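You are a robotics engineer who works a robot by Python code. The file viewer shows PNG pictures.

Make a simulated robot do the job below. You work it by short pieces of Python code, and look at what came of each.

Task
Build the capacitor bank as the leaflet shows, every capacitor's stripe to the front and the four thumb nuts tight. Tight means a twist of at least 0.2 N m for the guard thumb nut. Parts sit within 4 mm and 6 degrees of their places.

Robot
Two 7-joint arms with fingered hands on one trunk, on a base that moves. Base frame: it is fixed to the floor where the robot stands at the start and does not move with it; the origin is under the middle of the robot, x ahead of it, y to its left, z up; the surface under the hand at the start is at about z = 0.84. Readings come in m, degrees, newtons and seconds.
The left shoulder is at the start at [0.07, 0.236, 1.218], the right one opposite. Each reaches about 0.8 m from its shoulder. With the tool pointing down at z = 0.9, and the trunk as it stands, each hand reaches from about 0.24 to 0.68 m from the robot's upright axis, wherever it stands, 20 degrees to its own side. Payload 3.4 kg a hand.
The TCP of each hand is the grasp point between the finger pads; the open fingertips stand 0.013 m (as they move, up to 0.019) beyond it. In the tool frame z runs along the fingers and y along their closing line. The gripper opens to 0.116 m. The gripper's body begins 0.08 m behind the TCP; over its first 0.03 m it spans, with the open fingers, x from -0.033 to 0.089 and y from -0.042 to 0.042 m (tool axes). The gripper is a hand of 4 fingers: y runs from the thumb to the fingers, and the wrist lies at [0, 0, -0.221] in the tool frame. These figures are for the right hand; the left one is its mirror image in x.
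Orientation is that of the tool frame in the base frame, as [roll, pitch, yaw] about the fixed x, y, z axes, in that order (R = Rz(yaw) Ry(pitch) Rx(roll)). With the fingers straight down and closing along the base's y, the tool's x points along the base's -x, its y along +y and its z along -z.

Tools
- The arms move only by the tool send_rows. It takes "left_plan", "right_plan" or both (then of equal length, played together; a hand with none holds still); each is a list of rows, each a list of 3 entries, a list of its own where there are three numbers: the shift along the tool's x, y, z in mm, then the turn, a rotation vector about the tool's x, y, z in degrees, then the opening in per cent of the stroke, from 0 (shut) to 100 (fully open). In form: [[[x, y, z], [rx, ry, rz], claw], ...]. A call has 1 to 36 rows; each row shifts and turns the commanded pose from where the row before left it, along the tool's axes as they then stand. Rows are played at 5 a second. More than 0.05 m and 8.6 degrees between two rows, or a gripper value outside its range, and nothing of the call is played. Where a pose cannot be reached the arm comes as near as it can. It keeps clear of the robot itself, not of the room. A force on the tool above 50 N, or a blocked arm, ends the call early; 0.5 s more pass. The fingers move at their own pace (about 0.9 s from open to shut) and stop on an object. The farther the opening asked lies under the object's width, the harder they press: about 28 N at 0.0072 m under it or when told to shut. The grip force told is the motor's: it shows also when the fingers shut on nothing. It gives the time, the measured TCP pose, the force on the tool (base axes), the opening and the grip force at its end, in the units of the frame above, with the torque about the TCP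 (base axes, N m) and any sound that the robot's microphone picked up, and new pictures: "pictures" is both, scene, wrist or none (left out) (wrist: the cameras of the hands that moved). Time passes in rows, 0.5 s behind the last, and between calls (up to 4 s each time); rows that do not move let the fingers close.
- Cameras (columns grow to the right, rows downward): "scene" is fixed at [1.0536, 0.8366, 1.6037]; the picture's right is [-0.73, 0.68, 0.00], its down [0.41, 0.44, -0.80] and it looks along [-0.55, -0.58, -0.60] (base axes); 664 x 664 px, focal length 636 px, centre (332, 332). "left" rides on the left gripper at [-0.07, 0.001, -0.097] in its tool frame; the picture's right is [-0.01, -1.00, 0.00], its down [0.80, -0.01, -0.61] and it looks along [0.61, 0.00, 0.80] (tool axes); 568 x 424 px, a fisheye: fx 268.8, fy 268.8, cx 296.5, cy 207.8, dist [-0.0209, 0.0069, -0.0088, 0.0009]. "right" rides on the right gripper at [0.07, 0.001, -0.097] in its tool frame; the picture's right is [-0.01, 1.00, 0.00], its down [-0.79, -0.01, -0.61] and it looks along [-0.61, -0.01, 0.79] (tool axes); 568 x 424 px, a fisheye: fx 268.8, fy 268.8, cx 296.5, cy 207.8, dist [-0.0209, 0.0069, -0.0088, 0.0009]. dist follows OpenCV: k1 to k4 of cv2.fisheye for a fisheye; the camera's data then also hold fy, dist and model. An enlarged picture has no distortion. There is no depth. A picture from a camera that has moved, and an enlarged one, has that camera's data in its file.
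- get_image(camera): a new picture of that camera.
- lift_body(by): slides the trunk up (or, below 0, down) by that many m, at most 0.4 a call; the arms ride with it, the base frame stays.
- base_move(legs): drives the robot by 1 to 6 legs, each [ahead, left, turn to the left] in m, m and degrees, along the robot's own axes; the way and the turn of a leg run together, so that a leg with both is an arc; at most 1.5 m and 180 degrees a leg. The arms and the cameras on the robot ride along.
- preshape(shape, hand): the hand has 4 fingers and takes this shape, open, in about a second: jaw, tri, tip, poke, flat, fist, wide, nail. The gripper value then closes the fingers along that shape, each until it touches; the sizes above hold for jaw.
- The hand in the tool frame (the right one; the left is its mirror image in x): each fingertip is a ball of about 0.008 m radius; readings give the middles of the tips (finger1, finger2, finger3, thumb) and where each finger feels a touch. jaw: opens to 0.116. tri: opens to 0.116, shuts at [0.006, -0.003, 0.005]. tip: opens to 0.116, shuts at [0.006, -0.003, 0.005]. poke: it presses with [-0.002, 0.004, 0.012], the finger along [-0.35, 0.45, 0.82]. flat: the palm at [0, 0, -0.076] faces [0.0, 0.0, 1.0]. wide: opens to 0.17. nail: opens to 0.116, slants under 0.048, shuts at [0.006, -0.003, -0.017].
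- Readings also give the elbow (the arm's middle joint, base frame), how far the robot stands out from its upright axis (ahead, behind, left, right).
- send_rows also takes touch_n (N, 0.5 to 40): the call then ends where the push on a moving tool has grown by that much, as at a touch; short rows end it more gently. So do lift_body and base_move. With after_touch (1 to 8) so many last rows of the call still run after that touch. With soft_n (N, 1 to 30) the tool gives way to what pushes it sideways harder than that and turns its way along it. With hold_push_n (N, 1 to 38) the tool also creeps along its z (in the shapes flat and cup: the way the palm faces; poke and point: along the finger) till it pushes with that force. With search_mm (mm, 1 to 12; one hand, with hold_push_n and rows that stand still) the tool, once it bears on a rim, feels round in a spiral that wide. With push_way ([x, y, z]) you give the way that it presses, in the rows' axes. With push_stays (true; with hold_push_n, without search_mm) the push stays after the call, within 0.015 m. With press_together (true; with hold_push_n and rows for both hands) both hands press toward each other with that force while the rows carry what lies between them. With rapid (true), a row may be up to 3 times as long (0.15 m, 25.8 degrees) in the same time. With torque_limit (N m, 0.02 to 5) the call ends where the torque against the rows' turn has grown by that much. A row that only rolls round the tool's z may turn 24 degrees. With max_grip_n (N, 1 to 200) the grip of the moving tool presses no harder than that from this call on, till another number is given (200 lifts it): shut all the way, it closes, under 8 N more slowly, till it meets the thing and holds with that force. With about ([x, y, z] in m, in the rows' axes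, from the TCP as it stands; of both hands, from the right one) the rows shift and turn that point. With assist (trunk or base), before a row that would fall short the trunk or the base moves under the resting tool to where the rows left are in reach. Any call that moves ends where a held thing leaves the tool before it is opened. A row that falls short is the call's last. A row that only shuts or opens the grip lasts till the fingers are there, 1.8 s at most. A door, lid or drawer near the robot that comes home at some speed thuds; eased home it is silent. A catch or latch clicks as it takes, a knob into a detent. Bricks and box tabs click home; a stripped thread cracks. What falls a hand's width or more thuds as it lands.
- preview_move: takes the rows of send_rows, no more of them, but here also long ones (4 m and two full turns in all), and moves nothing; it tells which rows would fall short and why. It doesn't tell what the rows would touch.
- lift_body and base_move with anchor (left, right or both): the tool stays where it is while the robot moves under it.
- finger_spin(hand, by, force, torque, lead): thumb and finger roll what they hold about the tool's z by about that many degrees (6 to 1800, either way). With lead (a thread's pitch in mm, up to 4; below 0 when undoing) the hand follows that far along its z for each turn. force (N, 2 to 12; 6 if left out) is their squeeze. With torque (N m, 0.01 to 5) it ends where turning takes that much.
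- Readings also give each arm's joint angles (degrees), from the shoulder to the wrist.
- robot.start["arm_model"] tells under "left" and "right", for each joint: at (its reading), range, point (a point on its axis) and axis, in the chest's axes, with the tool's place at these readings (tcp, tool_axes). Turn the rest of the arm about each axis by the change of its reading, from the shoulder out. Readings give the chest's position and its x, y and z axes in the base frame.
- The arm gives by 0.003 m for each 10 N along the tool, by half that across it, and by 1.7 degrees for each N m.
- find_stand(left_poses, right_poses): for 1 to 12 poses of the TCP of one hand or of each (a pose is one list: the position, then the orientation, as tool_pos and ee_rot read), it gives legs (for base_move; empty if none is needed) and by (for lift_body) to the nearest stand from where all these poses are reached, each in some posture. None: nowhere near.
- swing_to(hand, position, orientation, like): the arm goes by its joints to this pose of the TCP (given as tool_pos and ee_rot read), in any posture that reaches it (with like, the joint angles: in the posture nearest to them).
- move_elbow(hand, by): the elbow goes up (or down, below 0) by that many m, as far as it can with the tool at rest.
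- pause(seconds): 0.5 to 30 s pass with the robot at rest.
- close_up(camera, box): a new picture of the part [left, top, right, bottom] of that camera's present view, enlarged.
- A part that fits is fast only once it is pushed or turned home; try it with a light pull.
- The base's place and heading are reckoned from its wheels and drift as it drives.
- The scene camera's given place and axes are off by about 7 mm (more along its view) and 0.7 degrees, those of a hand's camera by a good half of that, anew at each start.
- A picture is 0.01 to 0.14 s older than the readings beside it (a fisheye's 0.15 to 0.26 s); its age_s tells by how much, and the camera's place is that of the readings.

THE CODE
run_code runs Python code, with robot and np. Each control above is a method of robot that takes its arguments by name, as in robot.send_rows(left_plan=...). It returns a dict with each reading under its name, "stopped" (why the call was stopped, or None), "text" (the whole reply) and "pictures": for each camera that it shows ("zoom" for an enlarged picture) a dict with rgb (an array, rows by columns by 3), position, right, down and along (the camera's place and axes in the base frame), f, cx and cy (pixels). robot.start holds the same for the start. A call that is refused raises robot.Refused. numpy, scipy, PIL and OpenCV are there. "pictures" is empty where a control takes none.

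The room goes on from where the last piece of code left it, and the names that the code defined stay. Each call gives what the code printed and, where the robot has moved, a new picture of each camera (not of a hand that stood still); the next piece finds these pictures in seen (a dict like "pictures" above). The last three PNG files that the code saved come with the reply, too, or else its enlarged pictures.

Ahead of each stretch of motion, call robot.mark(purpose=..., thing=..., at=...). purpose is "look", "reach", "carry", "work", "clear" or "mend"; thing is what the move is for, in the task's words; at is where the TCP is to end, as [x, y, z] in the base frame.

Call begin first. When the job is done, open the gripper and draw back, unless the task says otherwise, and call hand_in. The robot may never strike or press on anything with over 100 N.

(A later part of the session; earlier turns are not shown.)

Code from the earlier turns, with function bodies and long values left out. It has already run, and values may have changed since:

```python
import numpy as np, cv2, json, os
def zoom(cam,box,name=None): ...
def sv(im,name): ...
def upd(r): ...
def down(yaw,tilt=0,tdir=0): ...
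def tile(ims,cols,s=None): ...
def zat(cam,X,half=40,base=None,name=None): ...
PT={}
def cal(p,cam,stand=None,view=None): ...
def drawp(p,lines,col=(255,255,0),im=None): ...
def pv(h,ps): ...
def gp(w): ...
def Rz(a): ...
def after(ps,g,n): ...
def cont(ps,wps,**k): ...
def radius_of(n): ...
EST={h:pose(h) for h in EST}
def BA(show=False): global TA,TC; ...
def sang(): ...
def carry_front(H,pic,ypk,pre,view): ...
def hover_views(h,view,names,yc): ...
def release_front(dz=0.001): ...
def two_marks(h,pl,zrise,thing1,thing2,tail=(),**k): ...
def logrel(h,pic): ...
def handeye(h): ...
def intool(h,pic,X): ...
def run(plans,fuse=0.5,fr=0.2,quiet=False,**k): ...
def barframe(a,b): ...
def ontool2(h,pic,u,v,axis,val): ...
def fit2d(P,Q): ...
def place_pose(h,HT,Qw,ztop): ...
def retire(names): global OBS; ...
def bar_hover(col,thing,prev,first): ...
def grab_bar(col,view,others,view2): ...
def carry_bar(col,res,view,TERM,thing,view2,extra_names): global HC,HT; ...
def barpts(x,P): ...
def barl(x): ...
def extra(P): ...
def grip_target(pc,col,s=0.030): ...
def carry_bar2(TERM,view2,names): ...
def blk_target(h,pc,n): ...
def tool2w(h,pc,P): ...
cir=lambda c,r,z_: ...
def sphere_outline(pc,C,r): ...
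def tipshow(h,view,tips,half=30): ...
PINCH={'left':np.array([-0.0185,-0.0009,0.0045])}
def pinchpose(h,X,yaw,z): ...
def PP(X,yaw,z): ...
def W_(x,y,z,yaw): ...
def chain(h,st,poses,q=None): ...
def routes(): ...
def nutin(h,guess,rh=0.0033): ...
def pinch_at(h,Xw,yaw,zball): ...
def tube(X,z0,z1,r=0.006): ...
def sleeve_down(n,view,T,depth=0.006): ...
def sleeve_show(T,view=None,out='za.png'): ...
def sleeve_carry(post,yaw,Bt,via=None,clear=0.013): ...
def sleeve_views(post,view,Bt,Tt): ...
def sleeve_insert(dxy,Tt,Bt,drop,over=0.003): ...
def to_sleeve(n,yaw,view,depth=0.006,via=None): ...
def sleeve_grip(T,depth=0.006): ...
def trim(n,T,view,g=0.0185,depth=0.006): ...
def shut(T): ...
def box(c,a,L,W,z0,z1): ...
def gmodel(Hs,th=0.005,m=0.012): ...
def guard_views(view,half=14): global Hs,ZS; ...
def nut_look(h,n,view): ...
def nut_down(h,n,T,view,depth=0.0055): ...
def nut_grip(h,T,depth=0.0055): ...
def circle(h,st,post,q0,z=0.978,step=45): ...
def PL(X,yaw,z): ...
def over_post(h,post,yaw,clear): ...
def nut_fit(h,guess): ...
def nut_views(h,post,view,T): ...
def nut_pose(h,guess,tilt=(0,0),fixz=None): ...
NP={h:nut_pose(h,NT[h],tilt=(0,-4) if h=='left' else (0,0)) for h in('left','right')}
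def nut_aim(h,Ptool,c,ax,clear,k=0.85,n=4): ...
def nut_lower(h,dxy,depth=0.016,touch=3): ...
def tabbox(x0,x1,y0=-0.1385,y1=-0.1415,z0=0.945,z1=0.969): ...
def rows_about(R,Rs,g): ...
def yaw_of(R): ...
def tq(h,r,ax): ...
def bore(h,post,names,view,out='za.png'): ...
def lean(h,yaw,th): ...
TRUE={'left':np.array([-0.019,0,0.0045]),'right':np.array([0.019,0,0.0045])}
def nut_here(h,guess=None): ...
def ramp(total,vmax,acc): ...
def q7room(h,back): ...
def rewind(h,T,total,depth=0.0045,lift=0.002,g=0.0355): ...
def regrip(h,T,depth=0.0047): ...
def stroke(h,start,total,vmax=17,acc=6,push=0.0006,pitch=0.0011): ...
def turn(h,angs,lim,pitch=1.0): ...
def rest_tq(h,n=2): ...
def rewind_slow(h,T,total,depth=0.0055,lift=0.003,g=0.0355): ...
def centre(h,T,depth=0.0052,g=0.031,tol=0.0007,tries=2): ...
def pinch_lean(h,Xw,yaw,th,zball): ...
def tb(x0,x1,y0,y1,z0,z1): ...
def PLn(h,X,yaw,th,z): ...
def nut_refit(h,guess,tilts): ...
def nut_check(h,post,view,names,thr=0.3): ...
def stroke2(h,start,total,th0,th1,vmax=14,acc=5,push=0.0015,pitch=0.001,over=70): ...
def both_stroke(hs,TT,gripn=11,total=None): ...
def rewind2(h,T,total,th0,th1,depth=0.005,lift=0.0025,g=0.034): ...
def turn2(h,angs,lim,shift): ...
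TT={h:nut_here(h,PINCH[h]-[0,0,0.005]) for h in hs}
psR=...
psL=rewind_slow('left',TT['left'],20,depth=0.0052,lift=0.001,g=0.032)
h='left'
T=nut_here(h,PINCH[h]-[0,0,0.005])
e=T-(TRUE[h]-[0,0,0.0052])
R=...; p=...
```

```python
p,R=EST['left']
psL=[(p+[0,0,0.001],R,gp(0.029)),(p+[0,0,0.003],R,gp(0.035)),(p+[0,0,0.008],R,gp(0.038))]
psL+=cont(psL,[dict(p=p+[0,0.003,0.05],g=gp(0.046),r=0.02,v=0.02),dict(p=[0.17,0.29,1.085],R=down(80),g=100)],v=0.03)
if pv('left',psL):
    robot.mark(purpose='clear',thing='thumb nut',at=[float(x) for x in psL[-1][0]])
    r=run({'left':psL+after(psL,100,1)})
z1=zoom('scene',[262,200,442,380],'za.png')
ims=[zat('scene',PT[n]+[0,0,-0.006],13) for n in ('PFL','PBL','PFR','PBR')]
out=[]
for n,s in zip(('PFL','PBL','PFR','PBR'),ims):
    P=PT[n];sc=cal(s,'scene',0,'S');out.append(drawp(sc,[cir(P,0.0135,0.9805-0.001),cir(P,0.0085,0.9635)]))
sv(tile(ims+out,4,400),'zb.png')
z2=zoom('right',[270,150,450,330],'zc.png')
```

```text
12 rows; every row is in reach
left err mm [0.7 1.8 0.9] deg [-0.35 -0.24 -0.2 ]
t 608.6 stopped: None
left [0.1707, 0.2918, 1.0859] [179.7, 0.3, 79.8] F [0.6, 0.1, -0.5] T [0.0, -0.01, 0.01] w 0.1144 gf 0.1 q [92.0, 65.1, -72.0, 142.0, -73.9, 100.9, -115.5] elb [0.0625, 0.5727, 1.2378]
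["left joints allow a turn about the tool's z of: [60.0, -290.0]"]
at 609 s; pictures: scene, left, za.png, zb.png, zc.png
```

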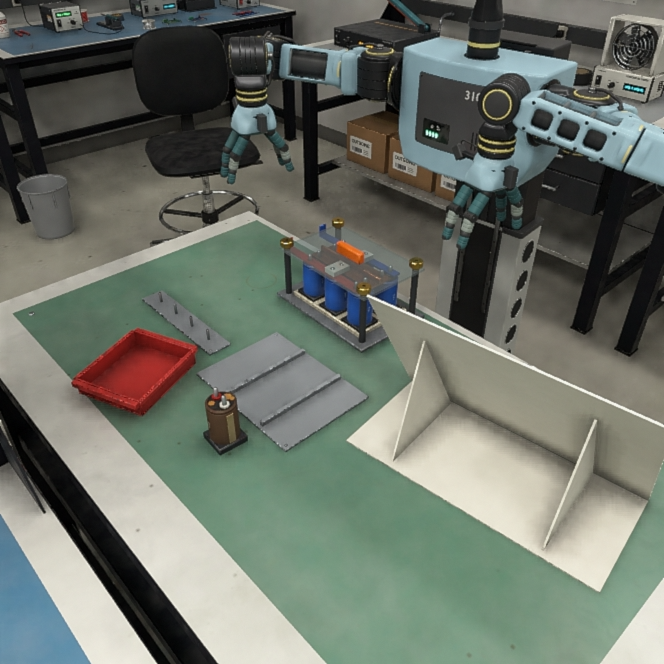

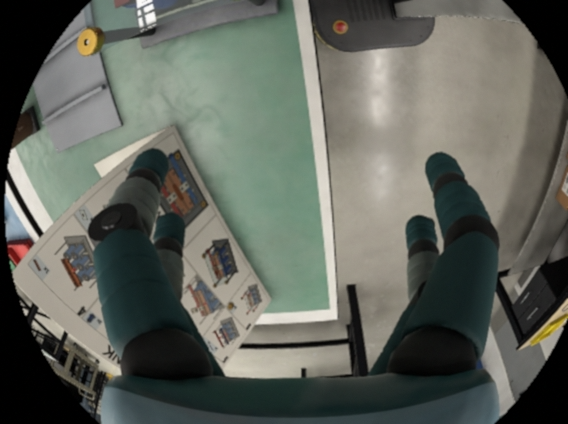

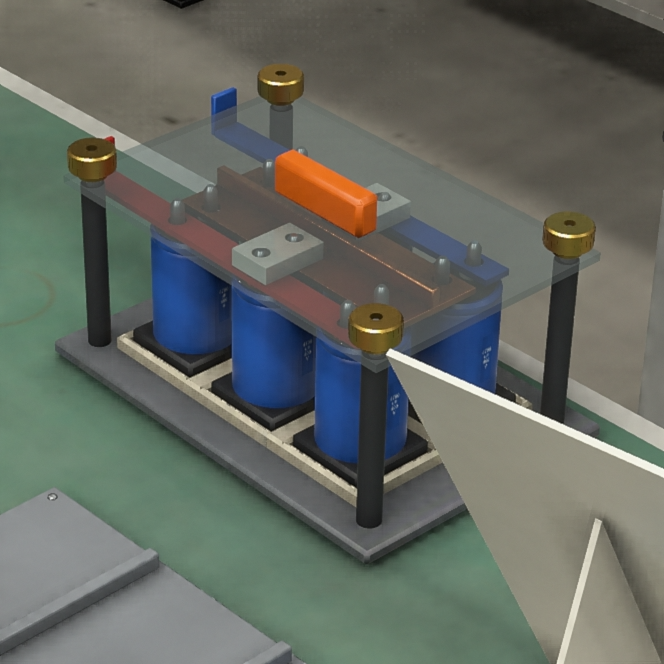

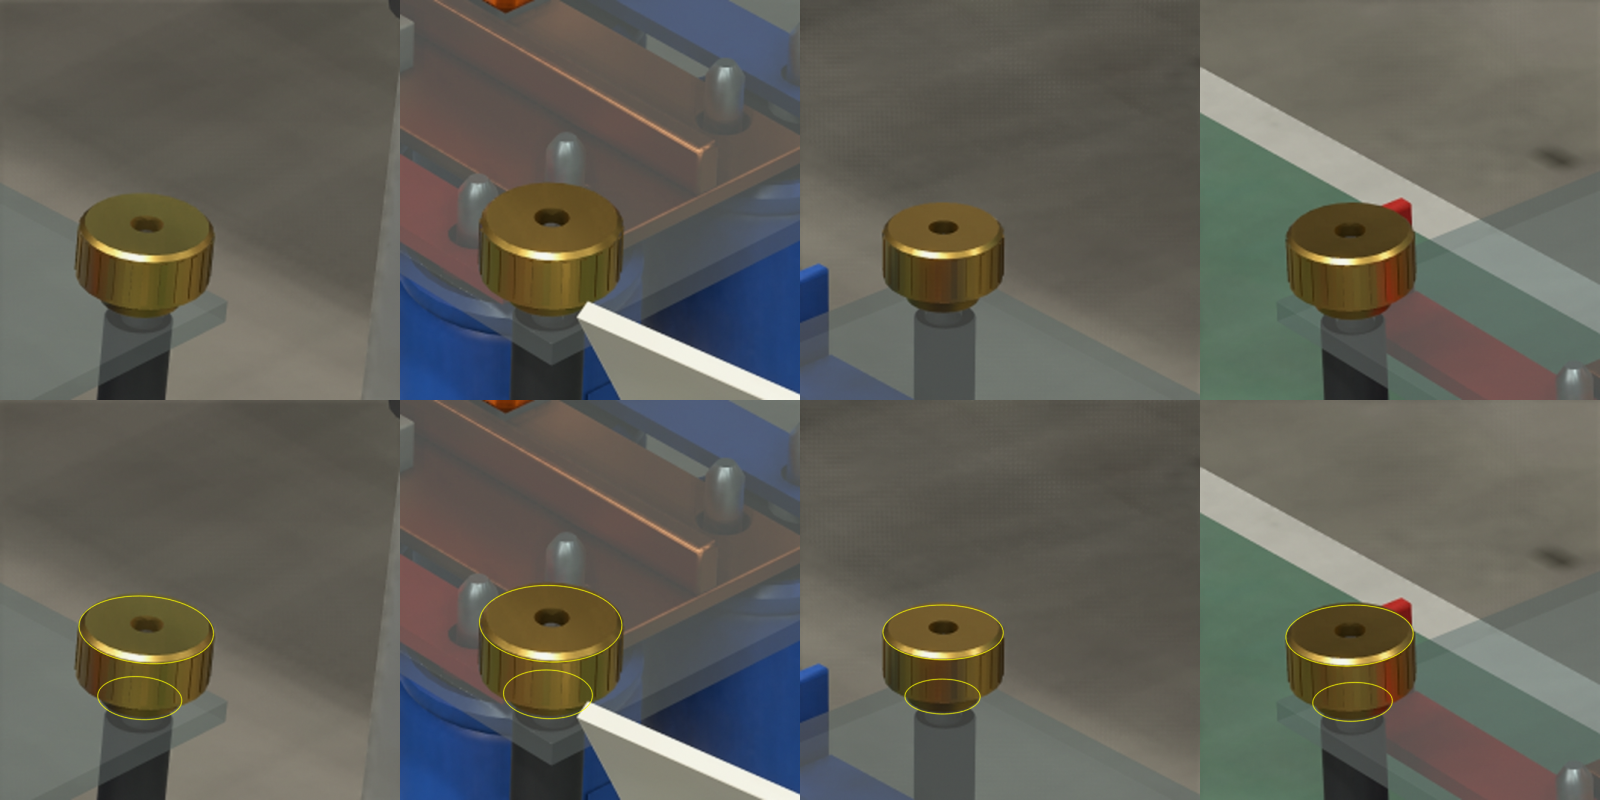

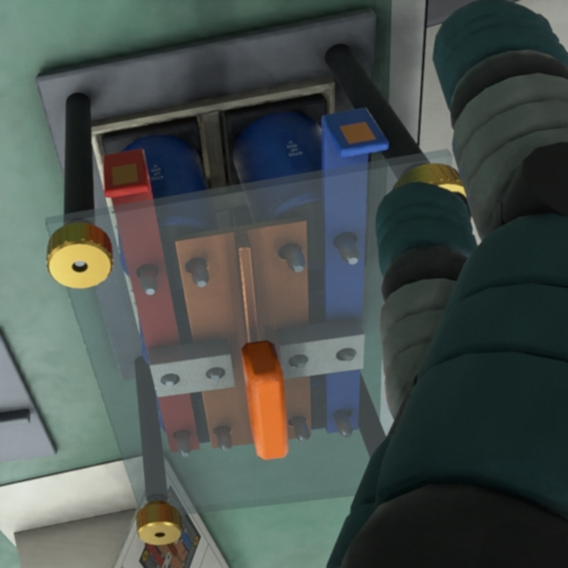

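```python
a=robot.start['pictures']['scene']['rgb'];b=robot.get_image(camera='scene')['pictures']['scene']['rgb']
sv(np.hstack([a,b]),'za.png')
zoom('left',[130,130,280,280],'zb.png')
zoom('right',[0,80,280,360],'zc.png')
```

```text
at 609 s; pictures: za.png, zb.png, zc.png
```

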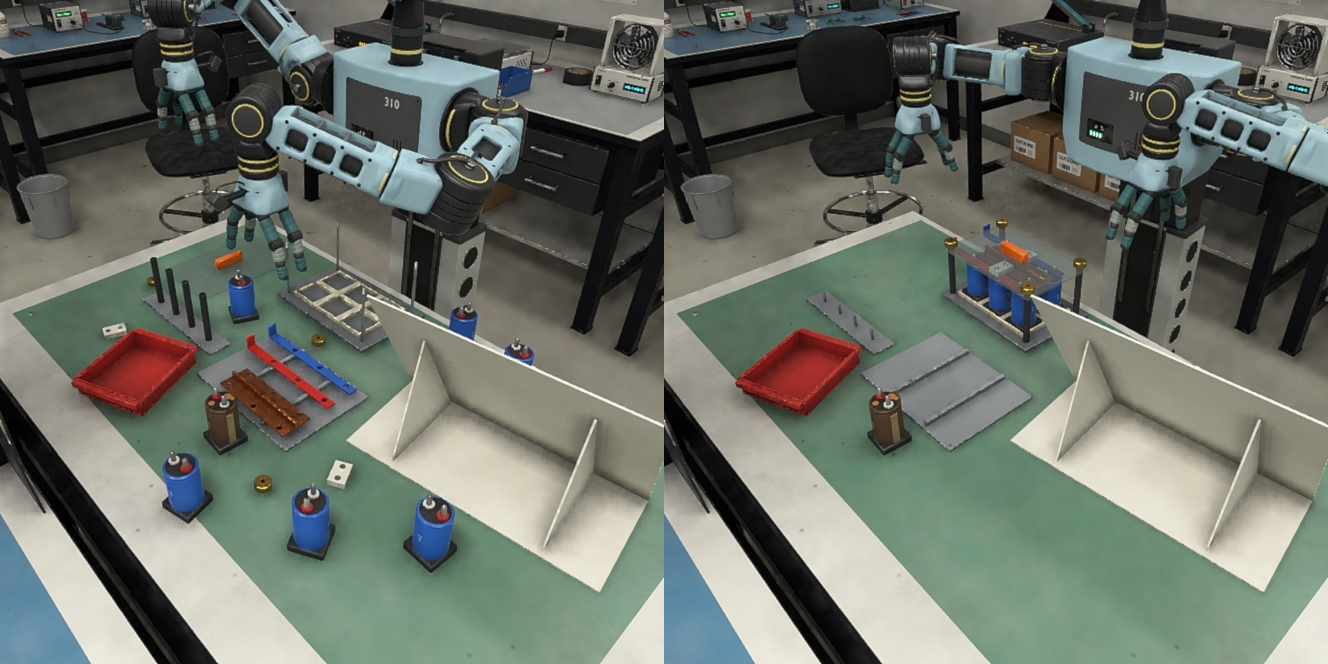

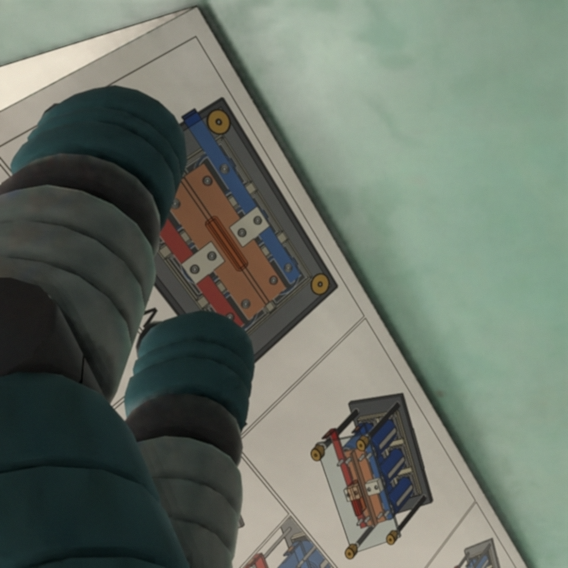

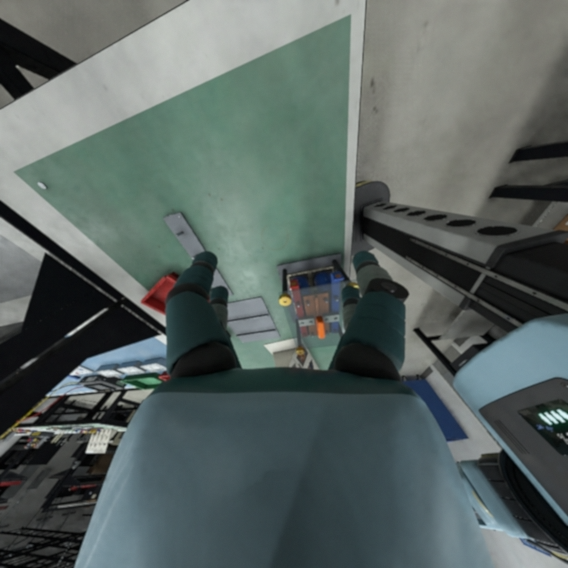

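Request:
hand_in()

```text
Handed in.
```

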